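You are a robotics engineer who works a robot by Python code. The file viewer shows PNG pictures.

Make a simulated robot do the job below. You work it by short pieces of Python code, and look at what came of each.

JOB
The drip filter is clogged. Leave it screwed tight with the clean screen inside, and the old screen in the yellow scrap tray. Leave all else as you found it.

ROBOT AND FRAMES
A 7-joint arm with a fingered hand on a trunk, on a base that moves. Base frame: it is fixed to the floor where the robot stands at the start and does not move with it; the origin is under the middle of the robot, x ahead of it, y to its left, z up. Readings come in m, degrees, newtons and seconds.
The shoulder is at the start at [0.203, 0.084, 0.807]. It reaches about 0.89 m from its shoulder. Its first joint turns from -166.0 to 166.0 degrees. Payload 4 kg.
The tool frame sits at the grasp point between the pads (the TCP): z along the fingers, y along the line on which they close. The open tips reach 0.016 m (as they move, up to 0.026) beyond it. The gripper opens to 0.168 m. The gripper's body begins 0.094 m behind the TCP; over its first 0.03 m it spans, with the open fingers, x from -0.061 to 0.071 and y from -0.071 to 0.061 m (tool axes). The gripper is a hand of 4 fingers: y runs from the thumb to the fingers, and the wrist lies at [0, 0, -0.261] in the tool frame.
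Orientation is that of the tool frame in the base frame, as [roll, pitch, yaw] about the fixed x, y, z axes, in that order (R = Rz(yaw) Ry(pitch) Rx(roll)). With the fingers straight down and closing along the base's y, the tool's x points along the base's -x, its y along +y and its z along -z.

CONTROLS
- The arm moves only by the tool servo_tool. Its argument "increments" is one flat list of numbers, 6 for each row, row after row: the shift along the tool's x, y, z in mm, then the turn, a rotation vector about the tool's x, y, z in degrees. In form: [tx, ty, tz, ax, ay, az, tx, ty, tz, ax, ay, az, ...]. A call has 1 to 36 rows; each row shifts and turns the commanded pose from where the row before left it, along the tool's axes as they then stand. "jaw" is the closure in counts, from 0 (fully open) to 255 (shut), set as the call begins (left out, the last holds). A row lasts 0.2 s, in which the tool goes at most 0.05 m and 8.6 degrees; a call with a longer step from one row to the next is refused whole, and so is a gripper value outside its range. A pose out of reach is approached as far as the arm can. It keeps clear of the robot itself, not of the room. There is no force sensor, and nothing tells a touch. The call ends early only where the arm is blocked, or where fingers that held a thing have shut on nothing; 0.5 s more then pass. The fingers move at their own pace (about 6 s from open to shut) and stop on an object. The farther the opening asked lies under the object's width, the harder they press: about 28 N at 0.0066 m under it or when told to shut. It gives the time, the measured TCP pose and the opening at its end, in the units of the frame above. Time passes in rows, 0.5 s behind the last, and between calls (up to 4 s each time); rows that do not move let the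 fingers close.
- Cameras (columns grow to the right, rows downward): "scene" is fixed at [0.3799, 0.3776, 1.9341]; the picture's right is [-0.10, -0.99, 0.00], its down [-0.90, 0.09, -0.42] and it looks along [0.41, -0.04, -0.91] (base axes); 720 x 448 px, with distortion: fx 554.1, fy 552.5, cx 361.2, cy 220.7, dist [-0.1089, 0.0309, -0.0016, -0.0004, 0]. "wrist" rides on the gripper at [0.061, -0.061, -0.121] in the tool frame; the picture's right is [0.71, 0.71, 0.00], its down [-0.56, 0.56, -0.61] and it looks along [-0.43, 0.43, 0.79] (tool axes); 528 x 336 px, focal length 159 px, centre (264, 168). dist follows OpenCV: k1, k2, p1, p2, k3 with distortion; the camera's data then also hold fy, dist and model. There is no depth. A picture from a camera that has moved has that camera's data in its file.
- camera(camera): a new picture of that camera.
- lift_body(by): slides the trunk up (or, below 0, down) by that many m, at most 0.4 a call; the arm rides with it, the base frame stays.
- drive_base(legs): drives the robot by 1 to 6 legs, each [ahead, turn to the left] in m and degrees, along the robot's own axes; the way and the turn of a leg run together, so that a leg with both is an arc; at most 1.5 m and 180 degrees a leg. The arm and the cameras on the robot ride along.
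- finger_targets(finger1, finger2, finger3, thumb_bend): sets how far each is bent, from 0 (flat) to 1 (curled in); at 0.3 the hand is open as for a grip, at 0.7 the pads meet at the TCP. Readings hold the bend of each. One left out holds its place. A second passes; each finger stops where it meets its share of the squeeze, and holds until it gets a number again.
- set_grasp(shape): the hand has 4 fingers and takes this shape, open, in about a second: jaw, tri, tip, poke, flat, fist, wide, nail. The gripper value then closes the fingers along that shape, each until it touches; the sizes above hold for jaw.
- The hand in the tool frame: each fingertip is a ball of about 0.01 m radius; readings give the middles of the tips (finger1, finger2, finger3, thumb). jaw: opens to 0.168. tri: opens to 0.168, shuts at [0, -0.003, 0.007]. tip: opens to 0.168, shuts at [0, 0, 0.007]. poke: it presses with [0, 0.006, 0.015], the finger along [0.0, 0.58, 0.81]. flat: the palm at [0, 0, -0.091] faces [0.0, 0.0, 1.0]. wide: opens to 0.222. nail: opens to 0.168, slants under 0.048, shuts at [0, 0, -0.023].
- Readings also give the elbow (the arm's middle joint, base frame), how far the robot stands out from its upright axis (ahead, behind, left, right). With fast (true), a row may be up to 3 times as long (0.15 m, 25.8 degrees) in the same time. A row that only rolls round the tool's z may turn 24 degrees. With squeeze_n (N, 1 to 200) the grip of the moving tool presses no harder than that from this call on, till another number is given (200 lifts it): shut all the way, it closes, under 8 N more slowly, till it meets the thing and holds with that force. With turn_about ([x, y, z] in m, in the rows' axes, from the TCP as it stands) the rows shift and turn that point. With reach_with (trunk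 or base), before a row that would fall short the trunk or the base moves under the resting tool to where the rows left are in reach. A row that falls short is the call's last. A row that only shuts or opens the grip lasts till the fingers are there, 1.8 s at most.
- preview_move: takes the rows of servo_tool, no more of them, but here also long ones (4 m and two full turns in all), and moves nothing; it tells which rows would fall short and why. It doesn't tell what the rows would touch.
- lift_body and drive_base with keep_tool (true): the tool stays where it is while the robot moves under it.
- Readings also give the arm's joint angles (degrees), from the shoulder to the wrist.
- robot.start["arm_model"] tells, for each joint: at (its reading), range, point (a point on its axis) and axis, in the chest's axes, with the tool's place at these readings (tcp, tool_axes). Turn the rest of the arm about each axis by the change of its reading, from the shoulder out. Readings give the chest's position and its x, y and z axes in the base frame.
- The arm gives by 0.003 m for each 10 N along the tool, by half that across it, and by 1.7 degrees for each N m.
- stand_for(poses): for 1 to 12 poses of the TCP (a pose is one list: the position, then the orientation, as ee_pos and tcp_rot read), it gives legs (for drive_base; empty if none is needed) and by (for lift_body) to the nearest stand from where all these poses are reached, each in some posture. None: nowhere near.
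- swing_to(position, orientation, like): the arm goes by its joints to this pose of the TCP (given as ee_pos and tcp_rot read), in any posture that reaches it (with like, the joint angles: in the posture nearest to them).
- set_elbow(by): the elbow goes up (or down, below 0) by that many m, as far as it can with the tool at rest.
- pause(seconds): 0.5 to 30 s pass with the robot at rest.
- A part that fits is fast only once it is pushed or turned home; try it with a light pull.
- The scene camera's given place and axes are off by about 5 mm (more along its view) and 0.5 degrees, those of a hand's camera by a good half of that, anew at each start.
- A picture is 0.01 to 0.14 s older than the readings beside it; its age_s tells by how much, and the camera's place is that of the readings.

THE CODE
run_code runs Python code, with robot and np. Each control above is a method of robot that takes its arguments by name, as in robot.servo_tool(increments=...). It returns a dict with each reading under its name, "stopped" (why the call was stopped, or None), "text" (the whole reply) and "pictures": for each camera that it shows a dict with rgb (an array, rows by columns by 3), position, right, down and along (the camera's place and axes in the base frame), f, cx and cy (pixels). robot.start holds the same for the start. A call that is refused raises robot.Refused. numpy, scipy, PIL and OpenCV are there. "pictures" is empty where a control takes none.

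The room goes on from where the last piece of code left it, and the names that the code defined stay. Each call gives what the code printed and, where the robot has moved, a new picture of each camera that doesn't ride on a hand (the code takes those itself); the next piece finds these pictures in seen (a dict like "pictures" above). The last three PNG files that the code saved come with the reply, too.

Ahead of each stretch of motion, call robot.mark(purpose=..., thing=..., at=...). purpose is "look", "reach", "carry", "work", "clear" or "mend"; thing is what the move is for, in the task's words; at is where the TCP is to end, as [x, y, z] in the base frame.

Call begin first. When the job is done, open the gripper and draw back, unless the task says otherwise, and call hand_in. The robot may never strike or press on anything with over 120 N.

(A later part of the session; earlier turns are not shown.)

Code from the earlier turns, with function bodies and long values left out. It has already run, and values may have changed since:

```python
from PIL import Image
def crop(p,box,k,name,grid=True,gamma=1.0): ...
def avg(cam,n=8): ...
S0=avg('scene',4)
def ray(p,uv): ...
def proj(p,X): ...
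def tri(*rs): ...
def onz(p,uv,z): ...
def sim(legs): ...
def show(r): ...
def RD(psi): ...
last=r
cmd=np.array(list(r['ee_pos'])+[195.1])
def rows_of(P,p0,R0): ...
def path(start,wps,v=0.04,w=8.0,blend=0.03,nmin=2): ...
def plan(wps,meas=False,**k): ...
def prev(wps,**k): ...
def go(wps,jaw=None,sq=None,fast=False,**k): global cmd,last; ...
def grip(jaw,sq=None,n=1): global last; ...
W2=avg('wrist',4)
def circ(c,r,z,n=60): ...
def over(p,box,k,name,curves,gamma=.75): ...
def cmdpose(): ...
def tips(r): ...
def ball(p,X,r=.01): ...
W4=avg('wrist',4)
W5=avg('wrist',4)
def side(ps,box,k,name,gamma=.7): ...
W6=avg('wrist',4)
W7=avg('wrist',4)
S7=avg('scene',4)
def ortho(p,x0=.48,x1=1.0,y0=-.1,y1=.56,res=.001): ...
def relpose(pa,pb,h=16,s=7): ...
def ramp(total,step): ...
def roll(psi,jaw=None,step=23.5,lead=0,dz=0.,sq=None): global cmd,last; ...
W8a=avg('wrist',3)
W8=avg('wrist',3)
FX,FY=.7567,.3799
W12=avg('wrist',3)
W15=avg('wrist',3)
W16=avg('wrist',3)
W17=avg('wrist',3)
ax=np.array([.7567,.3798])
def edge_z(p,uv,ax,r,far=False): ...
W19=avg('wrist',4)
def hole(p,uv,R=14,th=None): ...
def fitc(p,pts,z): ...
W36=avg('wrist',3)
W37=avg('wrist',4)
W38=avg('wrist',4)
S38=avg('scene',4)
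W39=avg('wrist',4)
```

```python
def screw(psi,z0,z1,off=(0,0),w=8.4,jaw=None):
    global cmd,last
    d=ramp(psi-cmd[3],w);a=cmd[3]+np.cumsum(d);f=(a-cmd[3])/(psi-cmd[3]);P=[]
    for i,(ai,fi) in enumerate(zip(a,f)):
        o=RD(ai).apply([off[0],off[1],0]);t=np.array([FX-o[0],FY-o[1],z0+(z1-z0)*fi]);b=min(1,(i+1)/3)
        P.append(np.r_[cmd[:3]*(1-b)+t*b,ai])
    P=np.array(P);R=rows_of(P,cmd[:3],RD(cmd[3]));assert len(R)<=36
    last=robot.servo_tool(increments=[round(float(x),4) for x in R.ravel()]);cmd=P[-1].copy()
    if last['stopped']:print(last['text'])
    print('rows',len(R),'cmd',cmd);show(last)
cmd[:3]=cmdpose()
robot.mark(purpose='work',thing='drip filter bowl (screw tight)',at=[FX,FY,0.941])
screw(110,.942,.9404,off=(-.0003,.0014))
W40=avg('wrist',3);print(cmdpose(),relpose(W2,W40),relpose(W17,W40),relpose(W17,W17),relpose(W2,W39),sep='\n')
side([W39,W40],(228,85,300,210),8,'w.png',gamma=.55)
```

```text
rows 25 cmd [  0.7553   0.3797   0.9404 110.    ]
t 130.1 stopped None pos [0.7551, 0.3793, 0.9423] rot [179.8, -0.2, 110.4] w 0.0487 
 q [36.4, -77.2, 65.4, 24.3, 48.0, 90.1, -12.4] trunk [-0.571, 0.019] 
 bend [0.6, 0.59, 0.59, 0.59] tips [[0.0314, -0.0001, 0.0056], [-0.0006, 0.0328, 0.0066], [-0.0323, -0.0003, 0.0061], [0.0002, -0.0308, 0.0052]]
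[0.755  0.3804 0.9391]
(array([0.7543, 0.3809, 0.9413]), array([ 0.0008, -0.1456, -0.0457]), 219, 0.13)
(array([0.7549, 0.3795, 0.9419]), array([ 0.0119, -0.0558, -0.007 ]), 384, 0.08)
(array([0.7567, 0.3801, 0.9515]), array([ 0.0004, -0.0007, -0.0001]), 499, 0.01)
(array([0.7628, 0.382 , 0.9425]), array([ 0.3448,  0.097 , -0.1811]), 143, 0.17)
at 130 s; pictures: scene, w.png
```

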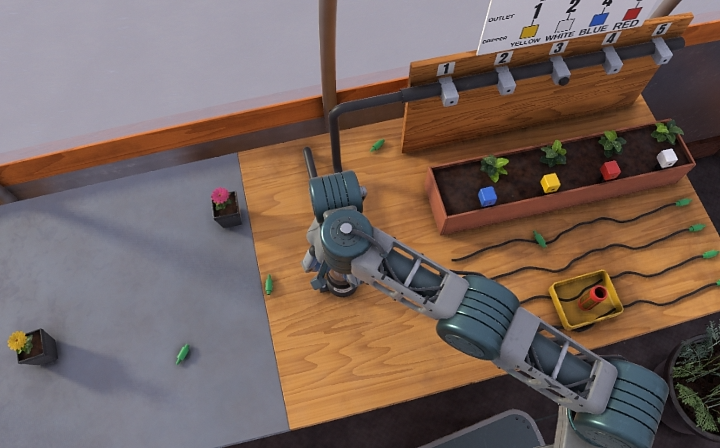

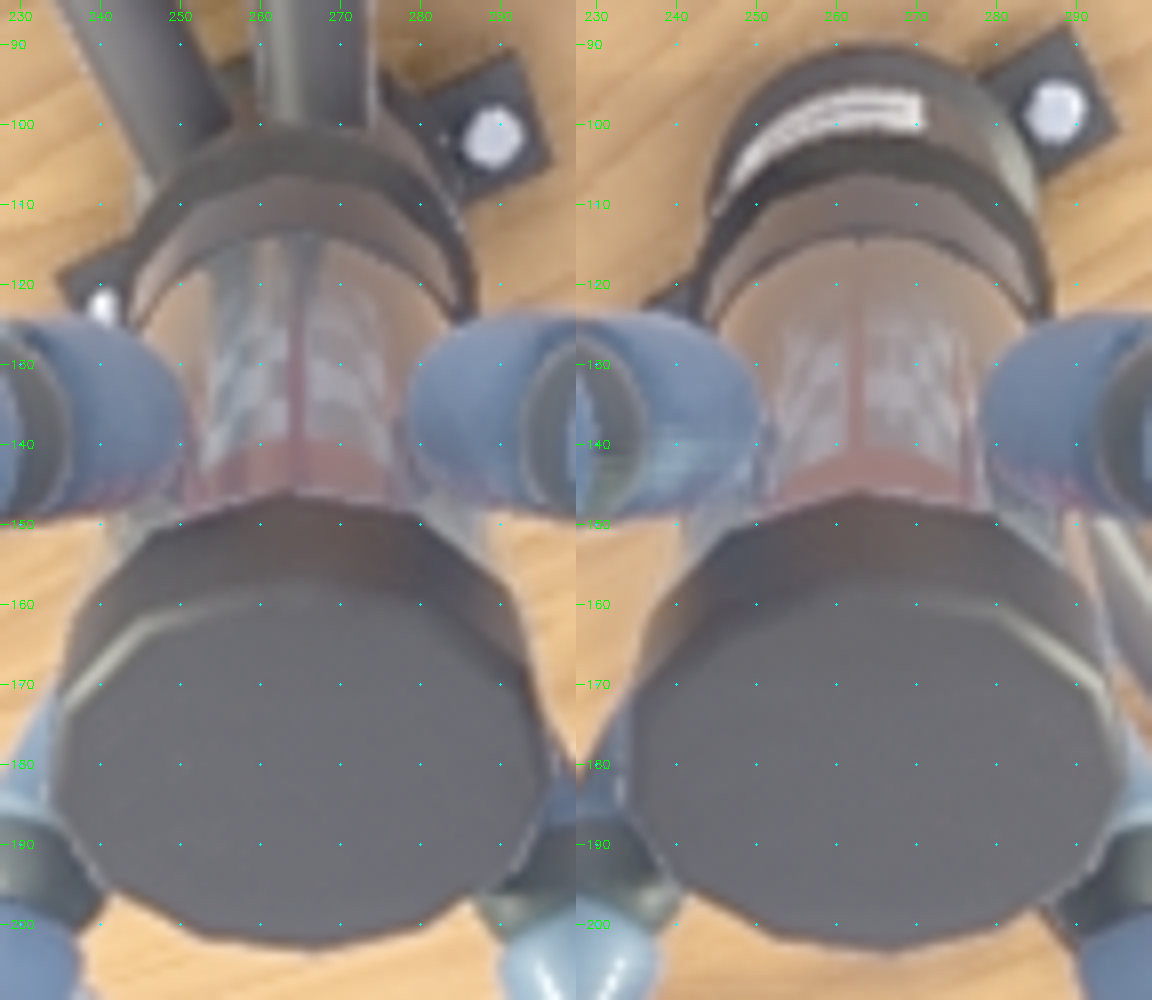

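```python
cmd[:3]=cmdpose()
prev([[FX,FY,.938,-45]],w=8.4)
screw(-35,.9393,.9381,off=(-.0003,.0012))
W41=avg('wrist',3);print(cmdpose(),relpose(W2,W41),relpose(W4,W41),relpose(W4,W16),sep='\n')
side([W16,W41],(228,85,300,210),8,'w.png',gamma=.55)
```

```text
21 every row is in reach
fingertips at the last pose, as now bent (base frame): [[0.779, 0.358, 0.932], [0.734, 0.356, 0.932], [0.734, 0.402, 0.932], [0.779, 0.402, 0.933]]
rows 20 cmd [  0.7576   0.3807   0.9381 -35.    ]
t 134.6 stopped None pos [0.7579, 0.3805, 0.9407] rot [-179.8, -0.1, -34.8] w 0.0488 
 q [27.2, -68.6, 65.1, 24.8, 68.8, 89.9, 112.5] trunk [-0.571, 0.019] 
 bend [0.6, 0.59, 0.59, 0.59] tips [[0.0314, -0.0001, 0.0056], [-0.0006, 0.0328, 0.0066], [-0.0323, -0.0003, 0.0061], [0.0002, -0.0308, 0.0052]]
[0.7582 0.3804 0.9381]
(array([0.7631, 0.3838, 0.9396]), array([ 0.14  ,  0.6896, -0.1391]), 89, 0.14)
(array([0.7568, 0.38  , 0.9413]), array([-0.0239,  0.0743,  0.0374]), 208, 0.06)
(array([0.7564, 0.3797, 0.9453]), array([-0.1162,  0.0419,  0.0067]), 183, 0.06)
at 135 s; pictures: scene, w.png
```

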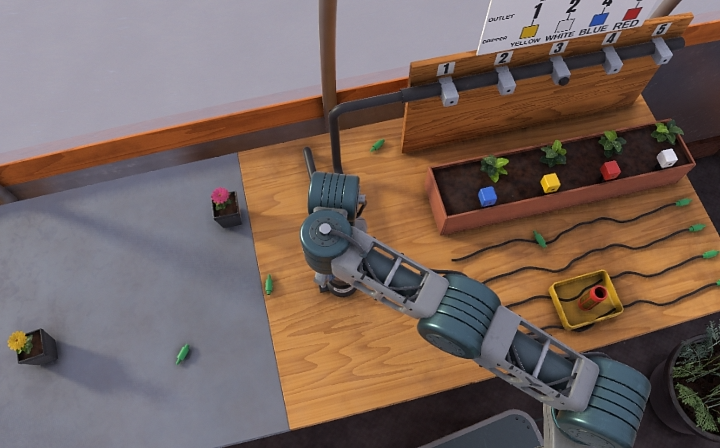

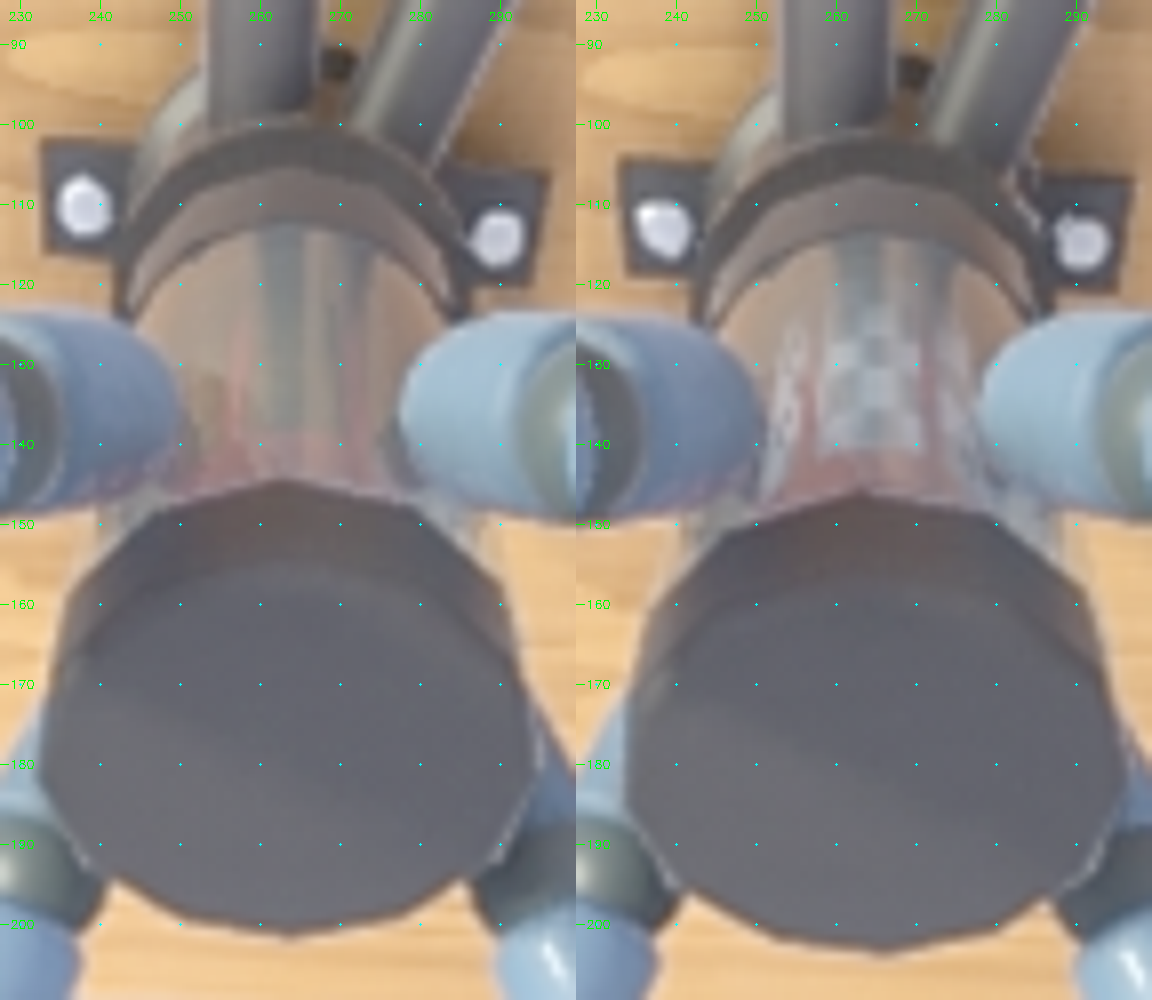

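```python
cmd[:3]=cmdpose()
prev([[FX,FY,.938,-90]],w=8.4)
screw(-85,.9384,.938,off=(-.0003,.0012))
W42=avg('wrist',3);print(cmdpose(),relpose(W4,W42),sep='\n')
cmd[:3]=cmdpose()
for a in(320,340,360): prev([[FX,FY,.94,a]],w=23)
```

```text
9 every row is in reach
fingertips at the last pose, as now bent (base frame): [[0.757, 0.349, 0.932], [0.724, 0.38, 0.932], [0.757, 0.412, 0.932], [0.788, 0.38, 0.933]]
rows 8 cmd [  0.7579   0.3797   0.938  -85.    ]
t 136.8 stopped None pos [0.757, 0.3796, 0.9401] rot [-179.6, 0.1, -84.7] w 0.0488 
 q [24.2, -65.6, 65.3, 24.5, 76.7, 89.7, 154.5] trunk [-0.571, 0.019] 
 bend [0.6, 0.59, 0.59, 0.59] tips [[0.0314, -0.0001, 0.0056], [-0.0006, 0.0328, 0.0066], [-0.0323, -0.0003, 0.0061], [0.0002, -0.0308, 0.0052]]
[0.7579 0.3795 0.9381]
None
20 every row is in reach
fingertips at the last pose, as now bent (base frame): [[0.781, 0.36, 0.934], [0.736, 0.355, 0.934], [0.732, 0.401, 0.934], [0.777, 0.404, 0.935]]
21 every row is in reach
fingertips at the last pose, as now bent (base frame): [[0.786, 0.369, 0.934], [0.746, 0.349, 0.934], [0.727, 0.391, 0.934], [0.767, 0.409, 0.935]]
22 every row is in reach
fingertips at the last pose, as now bent (base frame): [[0.788, 0.38, 0.934], [0.757, 0.347, 0.934], [0.725, 0.38, 0.934], [0.757, 0.411, 0.935]]
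at 137 s; pictures: scene
```

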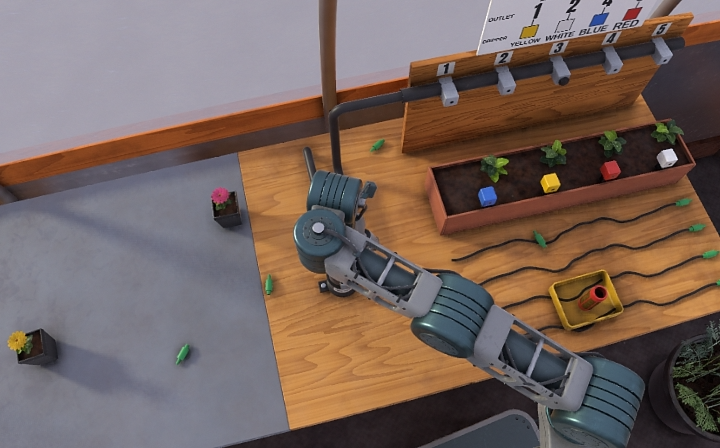

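```python
def windback(psi,z,jaw=145,step=21):
    global cmd,last
    d=ramp(psi-cmd[3],step);R=[[0.]*6]+[[0,0,0,0,0,-float(a)] for a in d]
    t=np.array([FX,FY,z]);R[1][:3]=list(RD(cmd[3]).inv().apply(t-cmd[:3])*1000)
    last=robot.servo_tool(increments=[float(x) for x in np.ravel(R)],jaw=jaw);cmd=np.r_[t,psi]
    if last['stopped']:print(last['text'])
    print('rows',len(R),'cmd',cmd);show(last)
robot.mark(purpose='reach',thing='drip filter bowl (new grip to screw further)',at=[FX,FY,0.942])
windback(327,.942)
W43a=avg('wrist',3);print(cmdpose(),relpose(W4,W43a))
if np.linalg.norm(np.array(last['ee_pos'])-cmd[:3])<.004 and not last['stopped']:
    grip(255)
    W43=avg('wrist',3);print(relpose(W4,W43),relpose(W4,W8),relpose(W4,W12),sep='\n')
    side([W8,W43,W16],(228,85,300,210),6,'w.png',gamma=.55)
```

```text
rows 23 cmd [  0.7567   0.3799   0.942  327.    ]
t 142.6 stopped None pos [0.7578, 0.38, 0.9407] rot [179.9, 0.0, -32.7] w 0.0733 
 q [25.8, -50.7, 64.4, 25.6, -71.2, 90.0, -126.0] trunk [-0.571, 0.019] 
 bend [0.53, 0.53, 0.53, 0.53] tips [[0.0457, -0.0001, 0.0058], [0.0002, 0.0461, 0.0075], [-0.0456, -0.0009, 0.0062], [0.0004, -0.0459, 0.0073]]
[0.7565 0.3799 0.9419] (array([0.7561, 0.38  , 0.9426]), array([ 0.0517,  0.0108, -0.0826]), 133, 0.04)
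t 144.8 stopped None pos [0.7564, 0.3802, 0.9403] rot [179.8, 0.2, -32.9] w 0.0483 
 q [25.6, -50.5, 64.3, 25.9, -71.0, 90.0, -126.0] trunk [-0.571, 0.019] 
 bend [0.59, 0.59, 0.59, 0.59] tips [[0.0322, -0.0007, 0.0064], [0.0, 0.0332, 0.0062], [-0.0317, -0.0005, 0.0055], [0.0007, -0.031, 0.0057]]
(array([0.756 , 0.3802, 0.9416]), array([ 0.0913,  0.1352, -0.0481]), 170, 0.06)
(array([0.7561, 0.3792, 0.9429]), array([ 0.0609,  0.2345, -0.0642]), 209, 0.06)
(array([0.7554, 0.3794, 0.9464]), array([-0.0748,  0.0476,  0.0615]), 192, 0.07)
at 145 s; pictures: scene, w.png
```

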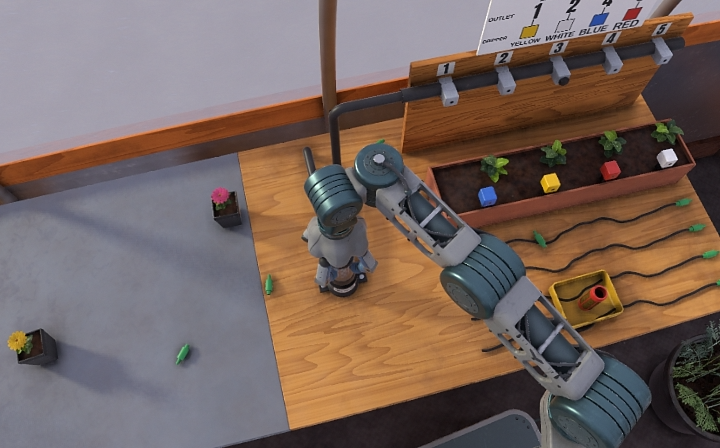

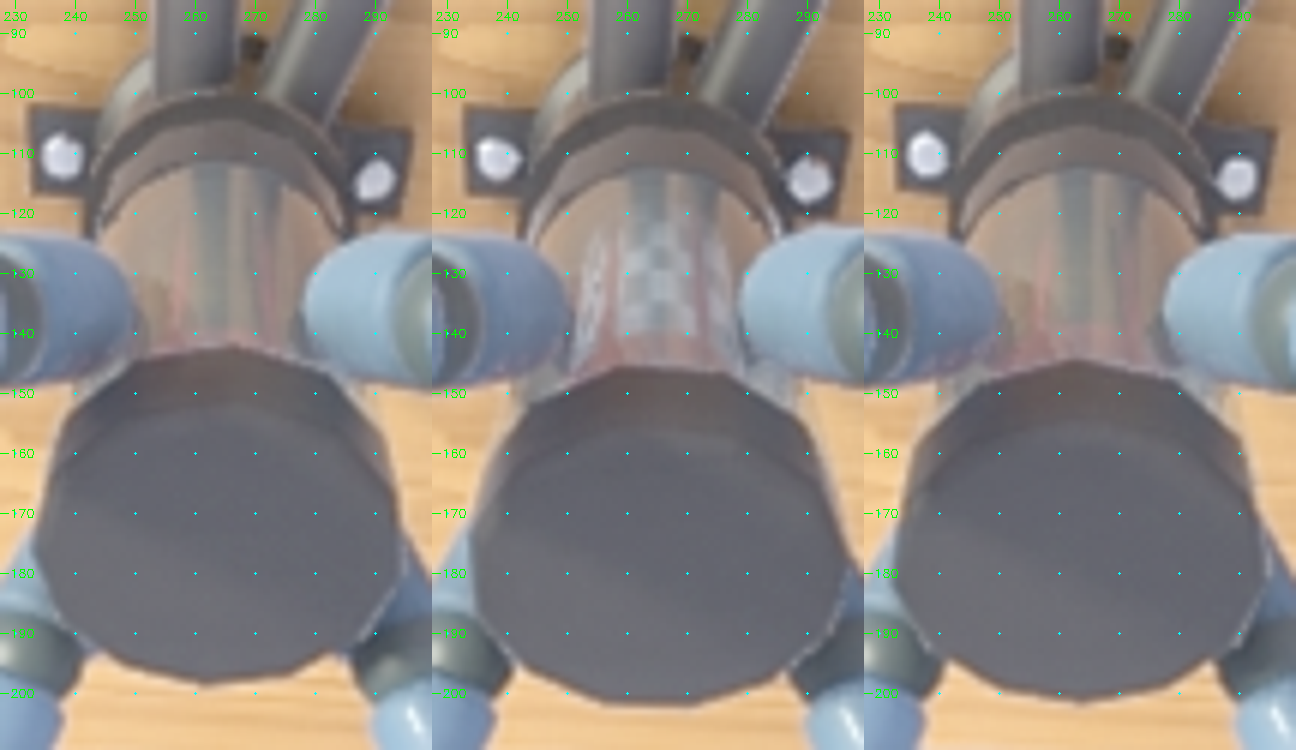

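```python
def stroke(psi,dz0,dz1,step=16):
    global cmd,last
    d=ramp(psi-cmd[3],step);R=[[0,0,0,0,0,-float(a)] for a in d];R[0][2]=-dz0*1000;R[-1][2]=-dz1*1000
    last=robot.servo_tool(increments=[float(x) for x in np.ravel(R)]);cmd[3]=psi;cmd[2]+=dz0+dz1
    if last['stopped']:print(last['text'])
    print('rows',len(R),'cmd',cmd);show(last)
cmd[:3]=cmdpose()
robot.mark(purpose='work',thing='drip filter bowl (screw tight)',at=[FX,FY,0.938])
stroke(-85,-.003,-.001)
W44=avg('wrist',3);print(cmdpose(),relpose(W42,W44),relpose(W42,W42),sep='\n')
side([W43,W44],(228,85,300,210),8,'w.png',gamma=.55)
```

```text
rows 28 cmd [  0.7566   0.3796   0.938  -85.    ]
t 150.9 stopped None pos [0.7582, 0.381, 0.9358] rot [179.9, 0.2, -85.0] w 0.0483 
 q [32.5, -73.7, 65.2, 24.5, 57.7, 90.1, 173.5] trunk [-0.571, 0.019] 
 bend [0.59, 0.59, 0.59, 0.59] tips [[0.0326, 0.0009, 0.0069], [0.0, 0.0332, 0.0062], [-0.0317, -0.0005, 0.0055], [0.0007, -0.031, 0.0057]]
[0.7571 0.3805 0.9381]
(array([0.758 , 0.3792, 0.936 ]), array([0.2592, 0.1281, 0.1258]), 360, 0.12)
(array([0.7582, 0.3791, 0.9385]), array([ 0.0036,  0.0016, -0.0007]), 501, 0.01)
at 151 s; pictures: scene, w.png
```

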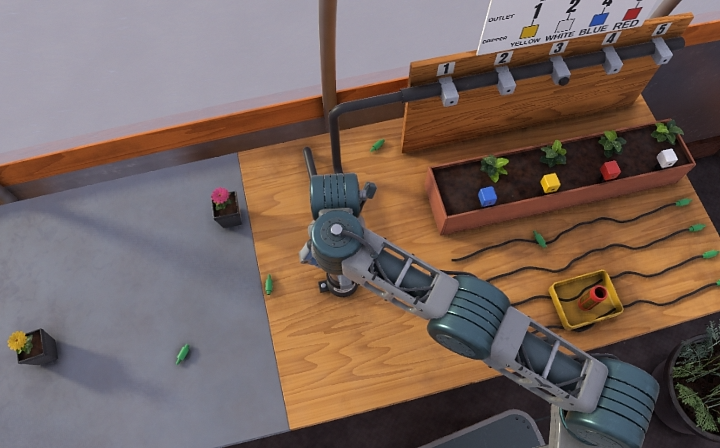

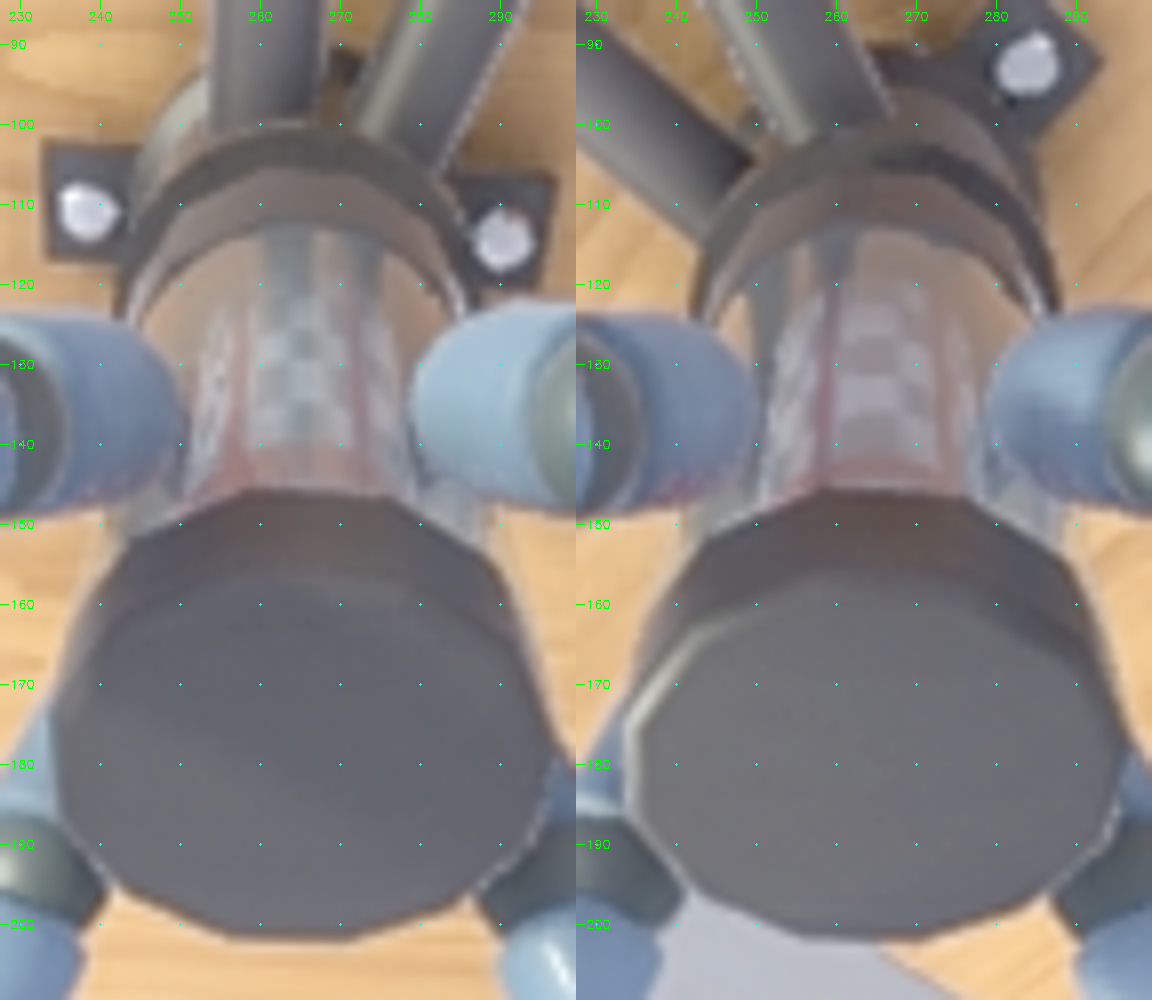

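```python
cmd[:3]=cmdpose()
robot.mark(purpose='reach',thing='drip filter bowl (new grip to screw further)',at=[FX,FY,0.941])
windback(327,.941)
W45a=avg('wrist',3);print(cmdpose(),relpose(W4,W45a))
if np.linalg.norm(np.array(last['ee_pos'])-cmd[:3])<.004 and not last['stopped']:
    grip(255)
    W45=avg('wrist',3);print(relpose(W4,W4),relpose(W4,W45),relpose(W4,W8),sep='\n')
    side([W4,W45,W8],(228,85,300,210),6,'w.png',gamma=.55)
    side([W8a,W43a,W45a],(228,85,300,210),6,'a.png',gamma=.55)
```

```text
rows 23 cmd [  0.7567   0.3799   0.941  327.    ]
t 156.9 stopped None pos [0.7559, 0.3792, 0.9408] rot [179.9, -0.3, -33.0] w 0.0721 
 q [26.0, -50.8, 64.5, 25.5, -72.3, 90.2, -124.8] trunk [-0.571, 0.019] 
 bend [0.53, 0.53, 0.53, 0.53] tips [[0.0451, 0.0007, 0.0064], [0.0, 0.0457, 0.0062], [-0.0463, 0.0002, 0.0067], [-0.0002, -0.0463, 0.0067]]
[0.7563 0.3794 0.9408] (array([0.7549, 0.3785, 0.9421]), array([-0.0619, -0.2528,  0.0365]), 141, 0.05)
t 158.8 stopped None pos [0.756, 0.3785, 0.9412] rot [179.8, -0.1, -33.1] w 0.0504 
 q [26.0, -50.9, 64.6, 25.4, -72.2, 90.3, -124.6] trunk [-0.571, 0.019] 
 bend [0.6, 0.6, 0.59, 0.58] tips [[0.0313, -0.0003, 0.0057], [0.0004, 0.0317, 0.0057], [-0.0337, -0.001, 0.0069], [0.0001, -0.0326, 0.0048]]
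(array([0.7559, 0.3787, 0.9398]), array([-0.0006,  0.0027, -0.    ]), 295, 0.01)
(array([0.7556, 0.3784, 0.9411]), array([-0.1125, -0.2131,  0.0399]), 158, 0.05)
(array([0.7561, 0.3792, 0.9429]), array([ 0.0609,  0.2345, -0.0642]), 209, 0.06)
at 159 s; pictures: scene, w.png, a.png
```

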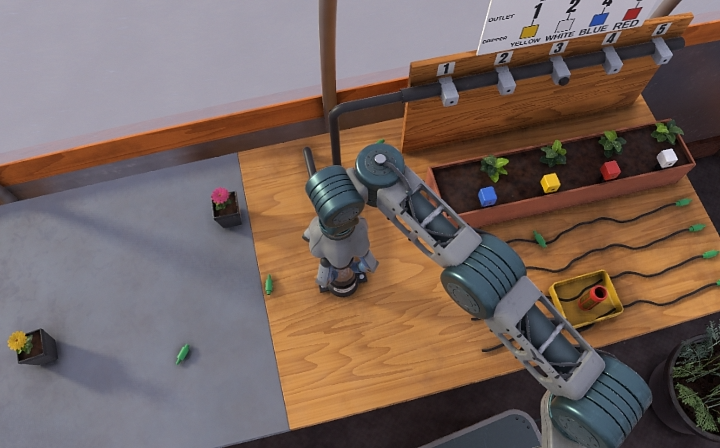

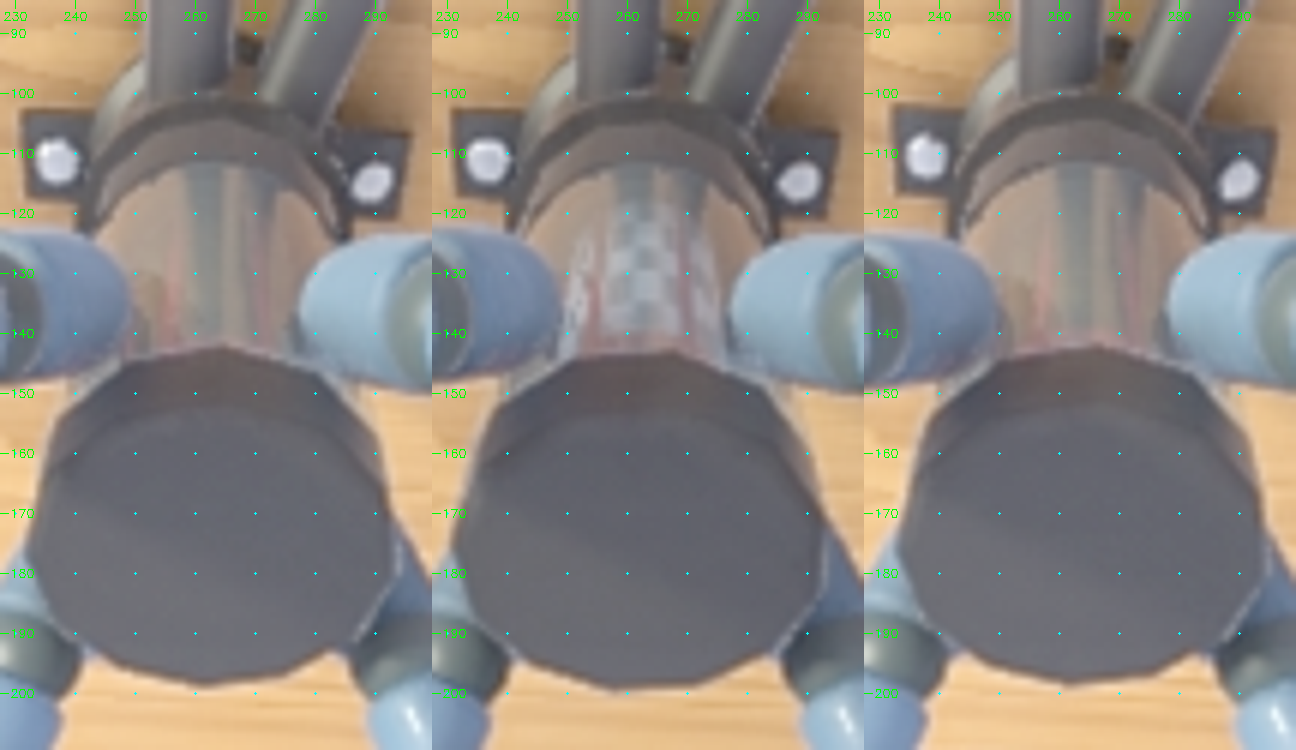

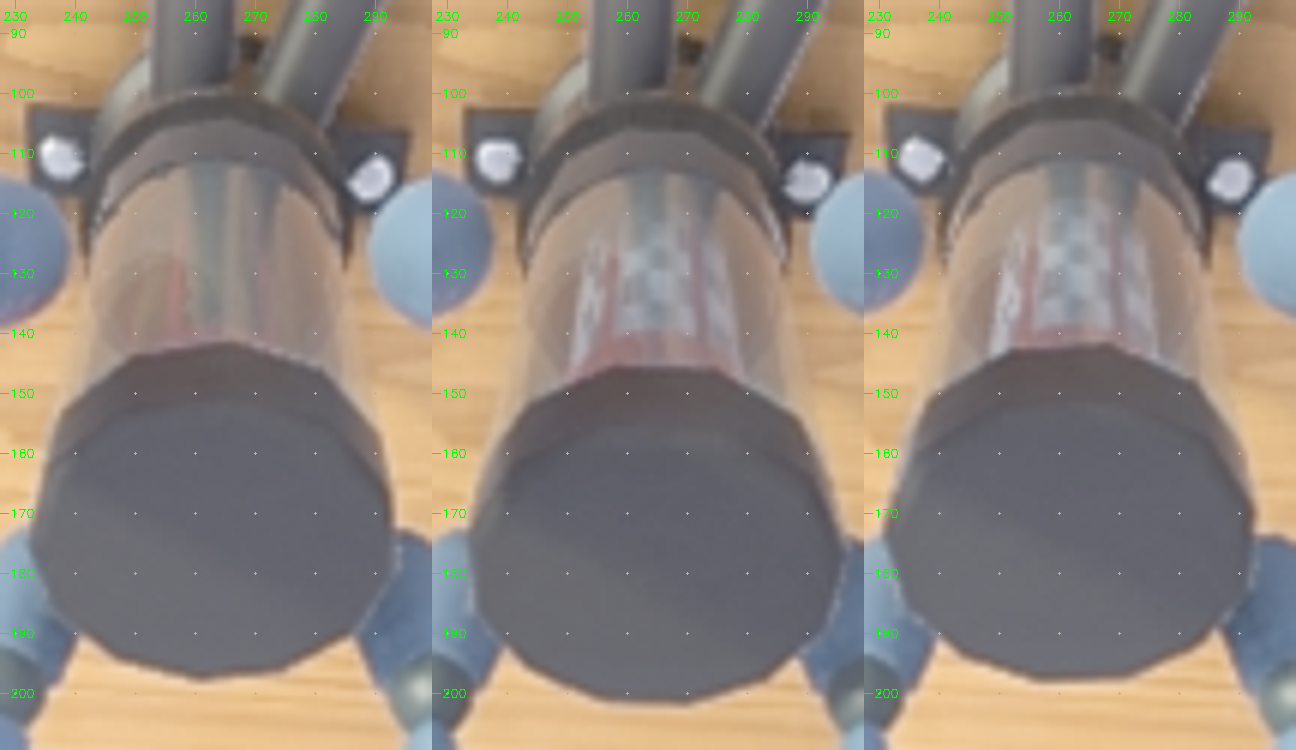

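```python
from scipy.ndimage import map_coordinates
def phase(p,zt=-.012):
    # angle of the cap's 12-sided lower edge on the camera's side, in the tool frame
    g=p['rgb'].astype('f4').mean(-1);Rt=np.array([[.7071,.7071,0],[-.558,.558,-.614],[-.434,.434,.789]])
    th=np.radians(np.arange(-45-48,-45+48.1,1.));rr=np.arange(.019,.033,.0001);out=[]
    for t in th:
        X=np.stack([rr*np.cos(t),rr*np.sin(t),np.full_like(rr,zt)],1)-[.061,-.061,-.121];c=X@Rt.T
        v=map_coordinates(g,[c[:,1]/c[:,2]*159.2+168,c[:,0]/c[:,2]*159.2+264],order=1);d=np.maximum(np.gradient(v),0)**2
        out.append((d*rr).sum()/d.sum())
    out=np.array(out);x=th-th.mean();A=np.c_[np.vander(x,4),np.cos(12*th),np.sin(12*th)];s=np.linalg.lstsq(A,out,rcond=None)[0]
    return round(float(np.degrees(np.arctan2(s[-1],s[-2]))/12),2),round(float(np.hypot(s[-1],s[-2])*1000),2)
print([phase(q) for q in(W4,W5,W6,W7,W43,W44,W45)])
def lag(): return (last['tcp_rot'][2]-cmd[3]+180)%360-180
cmd[:3]=cmdpose()
robot.mark(purpose='work',thing='drip filter bowl (screw tight)',at=[FX,FY,0.938])
stroke(100,-.002,-.0004,step=12)
W46=avg('wrist',3);print(lag(),phase(W46),relpose(W2,W46),cmdpose())
side([W45,W46],(228,85,300,210),8,'w.png',gamma=.55)
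```

```text
[(10.17, 0.27), (-11.65, 0.38), (-11.31, 0.24), (-12.37, 0.27), (4.57, 0.93), (3.64, 0.57), (-1.41, 0.41)]
rows 21 cmd [  0.7561   0.3793   0.9386 100.    ]
t 163.5 stopped None pos [0.7565, 0.3819, 0.9388] rot [179.9, -0.1, 99.7] w 0.0504 
 q [44.1, -78.7, 67.0, 22.0, -5.3, 90.7, 45.3] trunk [-0.571, 0.019] 
 bend [0.6, 0.6, 0.59, 0.58] tips [[0.0313, -0.0003, 0.0057], [0.0004, 0.0317, 0.0057], [-0.0337, -0.001, 0.0069], [0.0001, -0.0326, 0.0048]]
-0.30000000000001137 (-6.67, 0.48) (array([0.7571, 0.383 , 0.9377]), array([ 0.1051,  0.1657, -0.048 ]), 188, 0.12) [0.7565 0.3796 0.938 ]
at 164 s; pictures: scene, w.png
```

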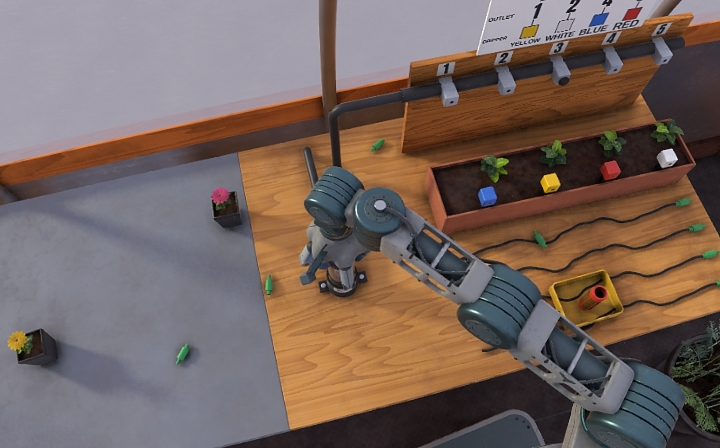

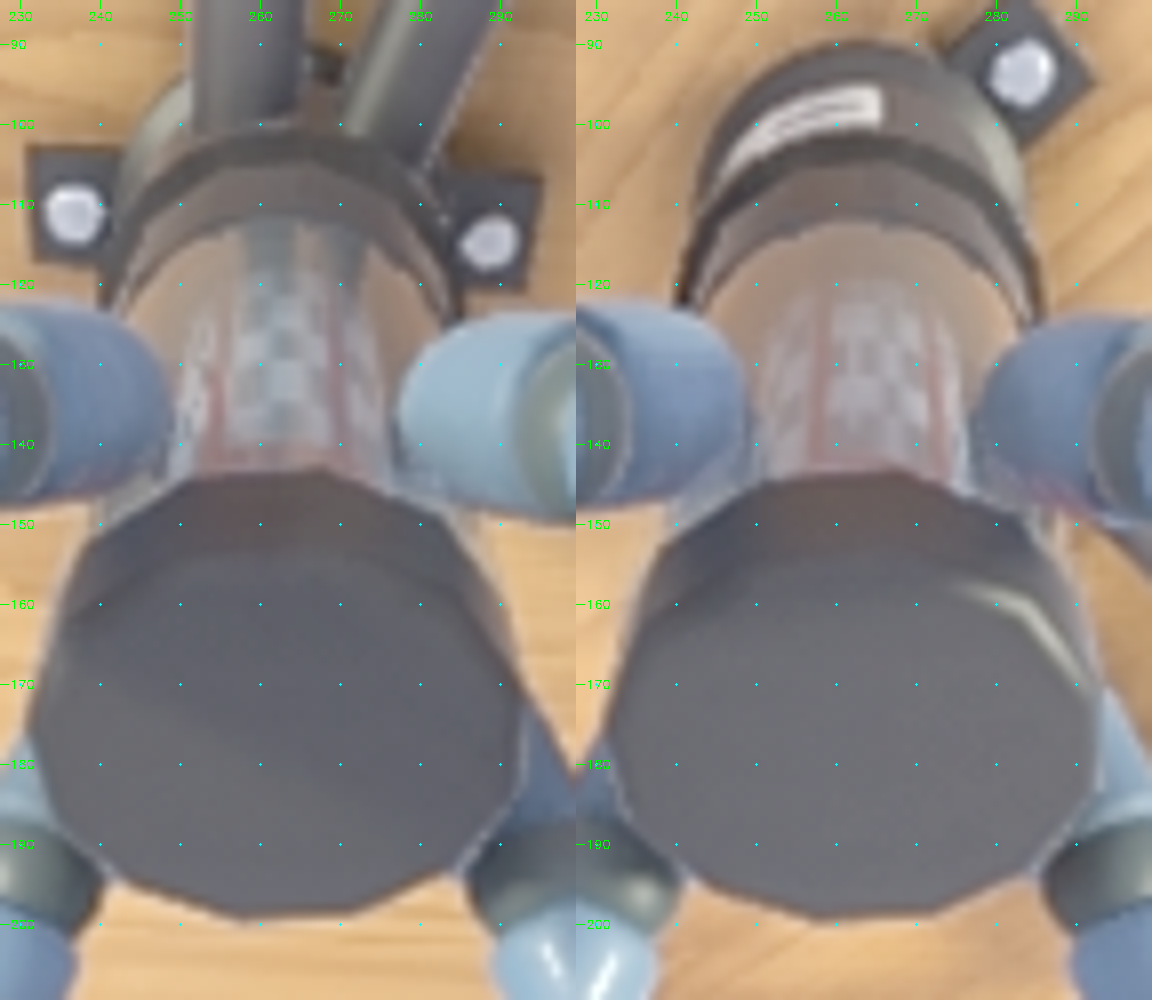

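```python
stroke(55,-.0004,0,step=7)
W47=avg('wrist',3);print(lag(),relpose(W2,W47),cmdpose())
side([W46,W47],(228,85,300,210),8,'w.png',gamma=.55)
```

```text
rows 9 cmd [ 0.7561  0.3793  0.9382 55.    ]
t 165.9 stopped None pos [0.758, 0.3801, 0.9384] rot [179.7, -0.3, 55.2] w 0.0502 
 q [44.2, -78.3, 67.8, 20.0, -9.3, 91.8, 93.2] trunk [-0.571, 0.019] 
 bend [0.6, 0.6, 0.59, 0.58] tips [[0.0313, -0.0003, 0.0057], [0.0004, 0.0317, 0.0057], [-0.0337, -0.001, 0.0069], [0.0001, -0.0326, 0.0048]]
0.19999999999998863 (array([0.7588, 0.384 , 0.9374]), array([-0.0929,  0.1627,  0.029 ]), 221, 0.09) [0.7562 0.3793 0.938 ]
at 166 s; pictures: scene, w.png
```

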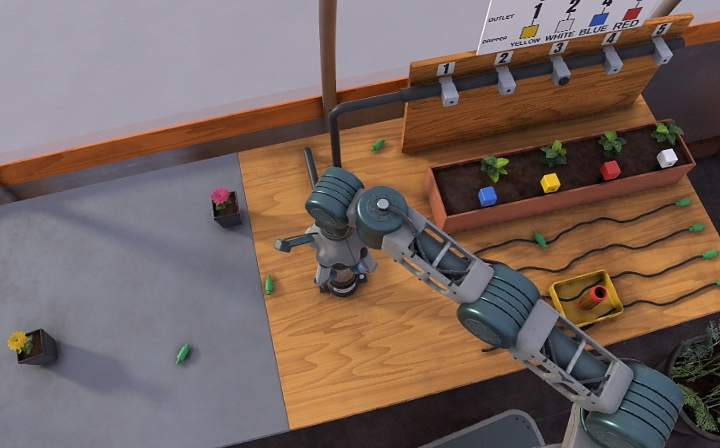

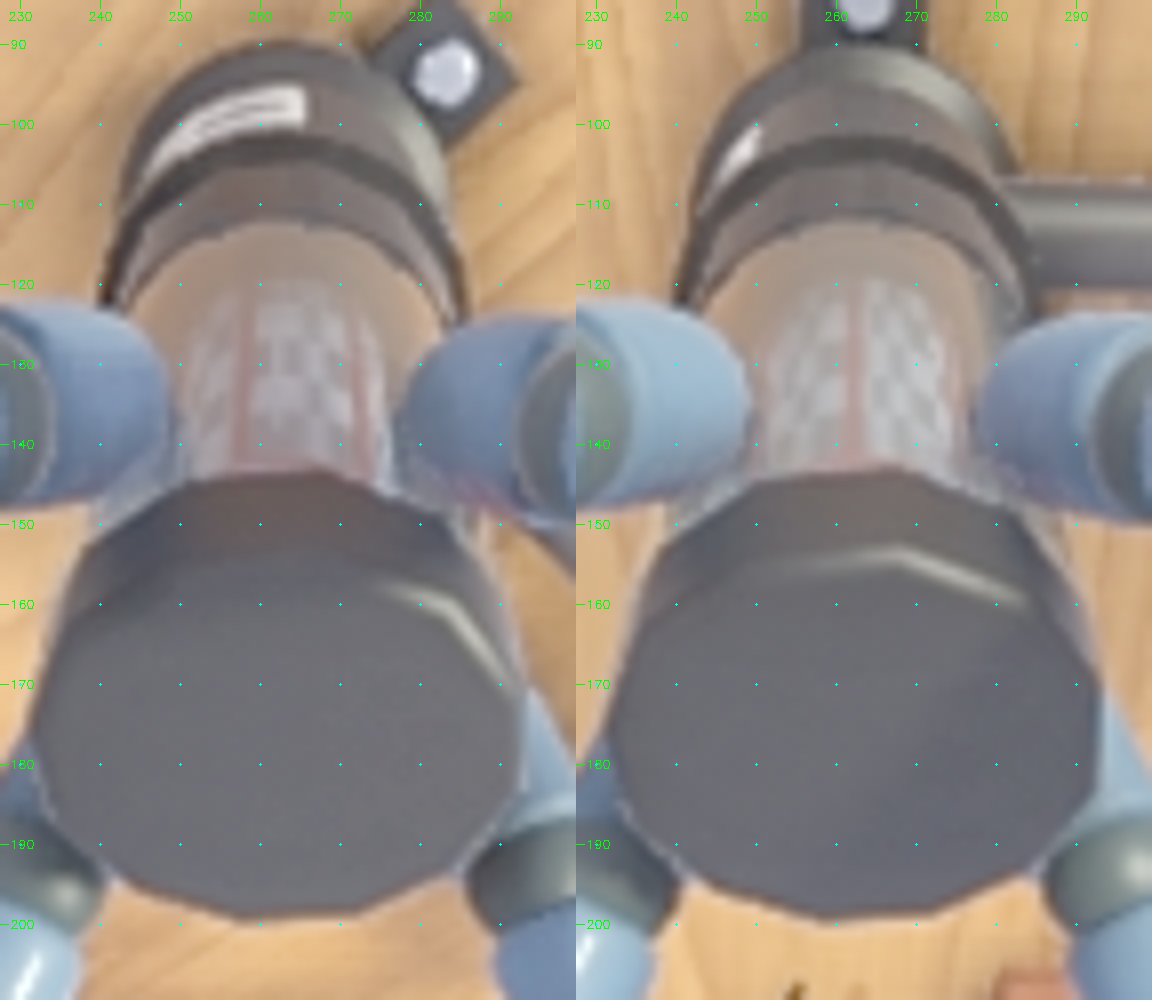

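```python
stroke(35,0,0,step=5)
W48=avg('wrist',3);print(lag(),relpose(W2,W48),cmdpose())
side([W47,W48],(228,85,300,210),8,'w.png',gamma=.55)
```

```text
rows 6 cmd [ 0.7561  0.3793  0.9382 35.    ]
t 167.6 stopped None pos [0.7578, 0.3798, 0.9382] rot [179.9, -0.5, 37.4] w 0.0503 
 q [44.8, -79.1, 68.1, 20.0, -7.9, 91.5, 110.0] trunk [-0.571, 0.019] 
 bend [0.6, 0.6, 0.59, 0.58] tips [[0.0313, -0.0003, 0.0057], [0.0001, 0.0313, 0.005], [-0.0337, -0.001, 0.0069], [0.0001, -0.0326, 0.0048]]
2.4000000000000057 (array([0.7594, 0.3835, 0.9374]), array([-0.0255,  0.2662, -0.1035]), 151, 0.08) [0.7563 0.379  0.9381]
at 168 s; pictures: scene, w.png
```

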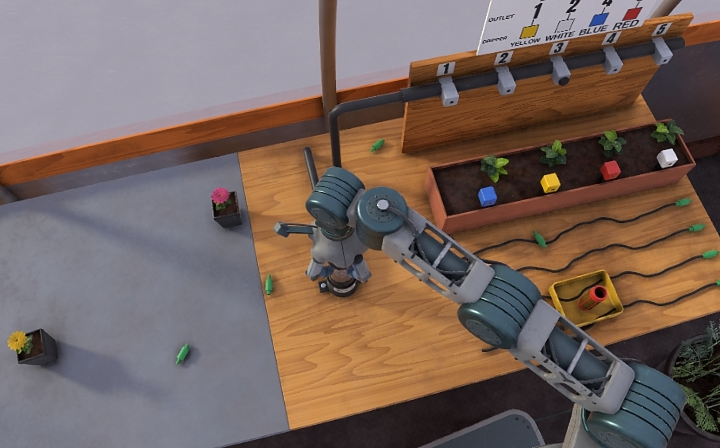

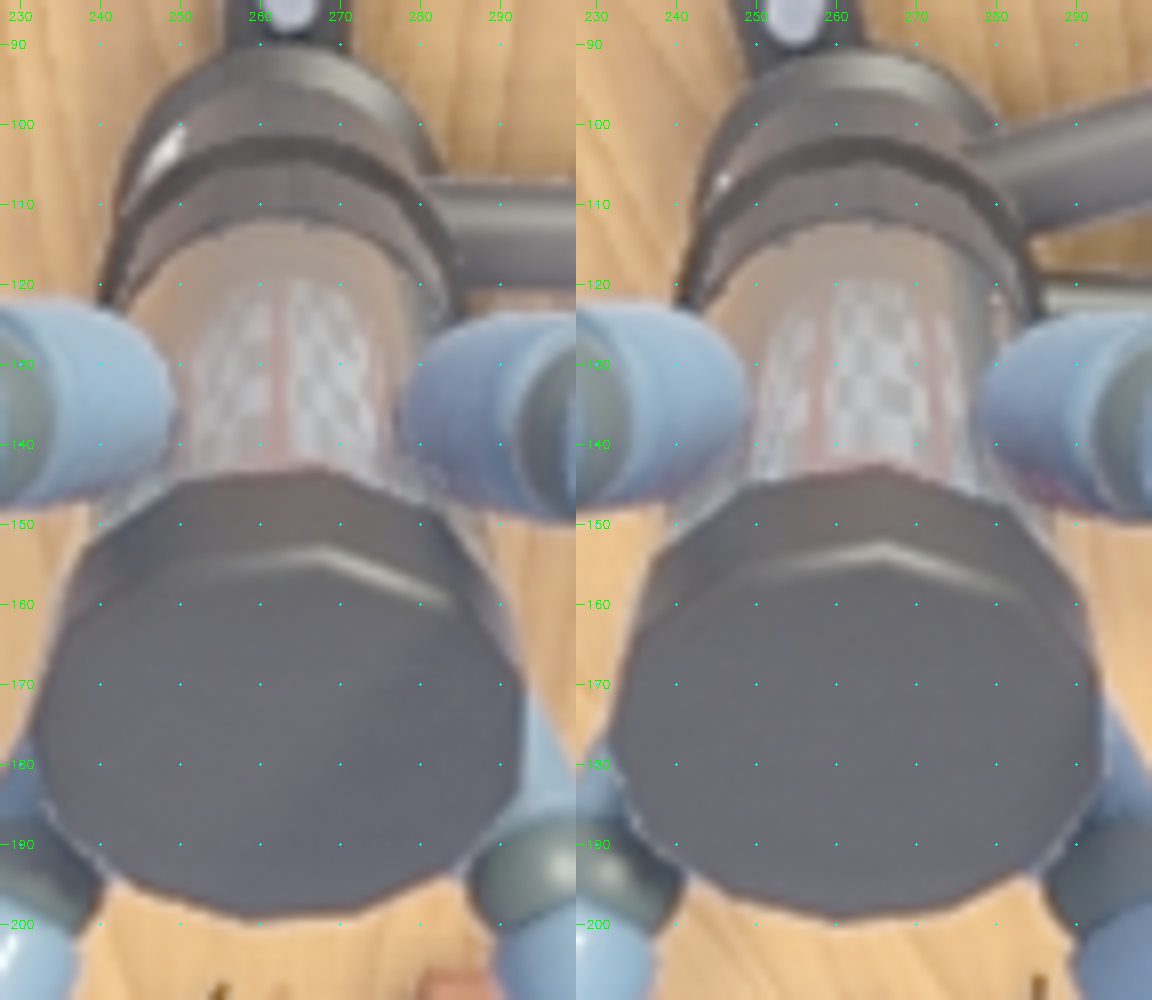

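```python
stroke(30,0,0,step=4)
W49=avg('wrist',3);print(lag(),relpose(W2,W49),cmdpose())
side([W47,W48,W49],(243,132,288,172),10,'w.png',gamma=.55)
```

```text
rows 3 cmd [ 0.7561  0.3793  0.9382 30.    ]
t 168.8 stopped None pos [0.7576, 0.3797, 0.9382] rot [179.8, -0.4, 33.2] w 0.0502 
 q [44.2, -77.8, 67.0, 21.8, -11.9, 90.9, 117.6] trunk [-0.571, 0.019] 
 bend [0.6, 0.6, 0.59, 0.58] tips [[0.0313, -0.0003, 0.0057], [0.0001, 0.0313, 0.005], [-0.0319, 0.0004, 0.0059], [0.0, -0.0321, 0.005]]
3.1999999999999886 (array([0.7598, 0.3835, 0.937 ]), array([0.1316, 0.4018, 0.0608]), 150, 0.07) [0.7562 0.3794 0.9379]
at 169 s; pictures: scene, w.png
```

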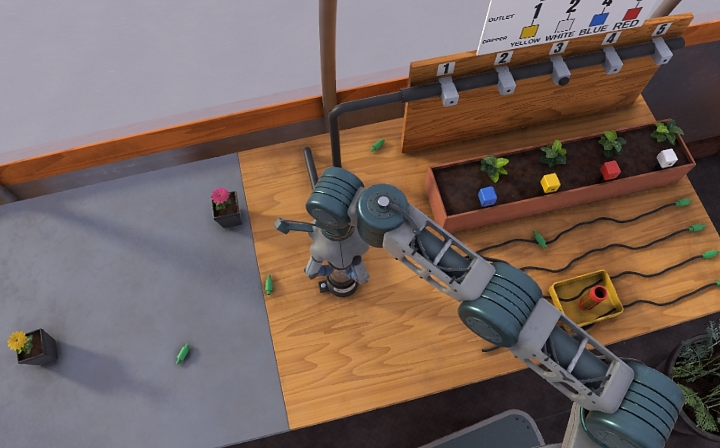

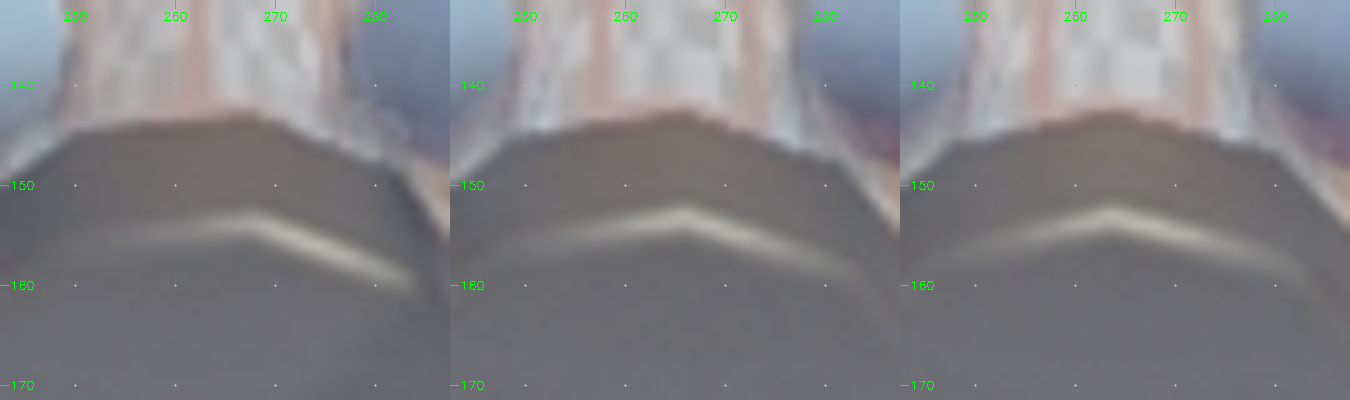

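```python
cmd[:3]=cmdpose()
robot.mark(purpose='clear',thing='drip filter bowl',at=[.52,.39,1.12])
grip(150)
W50=avg('wrist',3)
wp=[[cmd[0],cmd[1],1.04,30],[.52,.39,1.12,70]]
prev(wp,v=.03,blend=.05)
go(wp,jaw=0,v=.03,blend=.05)
S51=avg('scene',5)
side([S0,S51],(310,230,372,305),11,'a.png',gamma=.6)
d=np.abs(S51['rgb'].astype(int)-S0['rgb']).max(-1);Image.fromarray(np.clip(d*4,0,255).astype('u1')).resize((1440,896)).save('d.png')
crop(S51,(530,250,650,350),7,'b.png')
```

```text
t 170.1 stopped None pos [0.7569, 0.3792, 0.9381] rot [179.9, -0.1, 30.1] w 0.0696 
 q [44.1, -77.9, 66.7, 22.3, -10.4, 90.7, 119.2] trunk [-0.571, 0.019] 
 bend [0.54, 0.54, 0.54, 0.53] tips [[0.0442, 0.0002, 0.0059], [-0.0003, 0.0444, 0.0075], [-0.0435, -0.0005, 0.0067], [-0.0005, -0.0446, 0.007]]
14 every row is in reach
fingertips at the last pose, as now bent (base frame): [[0.535, 0.432, 1.114], [0.561, 0.375, 1.113], [0.504, 0.349, 1.113], [0.478, 0.405, 1.112]]
rows 14 cmd [ 0.52  0.39  1.12 70.  ]
t 173.3 stopped None pos [0.519, 0.3925, 1.1188] rot [179.8, 0.1, 69.8] w 0.1673 
 q [23.2, -84.1, 14.1, 73.3, -4.1, 92.7, 100.3] trunk [-0.571, 0.019] 
 bend [0.3, 0.3, 0.3, 0.29] tips [[0.0941, 0.0001, 0.0059], [-0.0001, 0.0935, 0.0066], [-0.0939, 0.0009, 0.0071], [-0.0004, -0.0927, 0.0062]]
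at 173 s; pictures: scene, a.png, d.png, b.png
```

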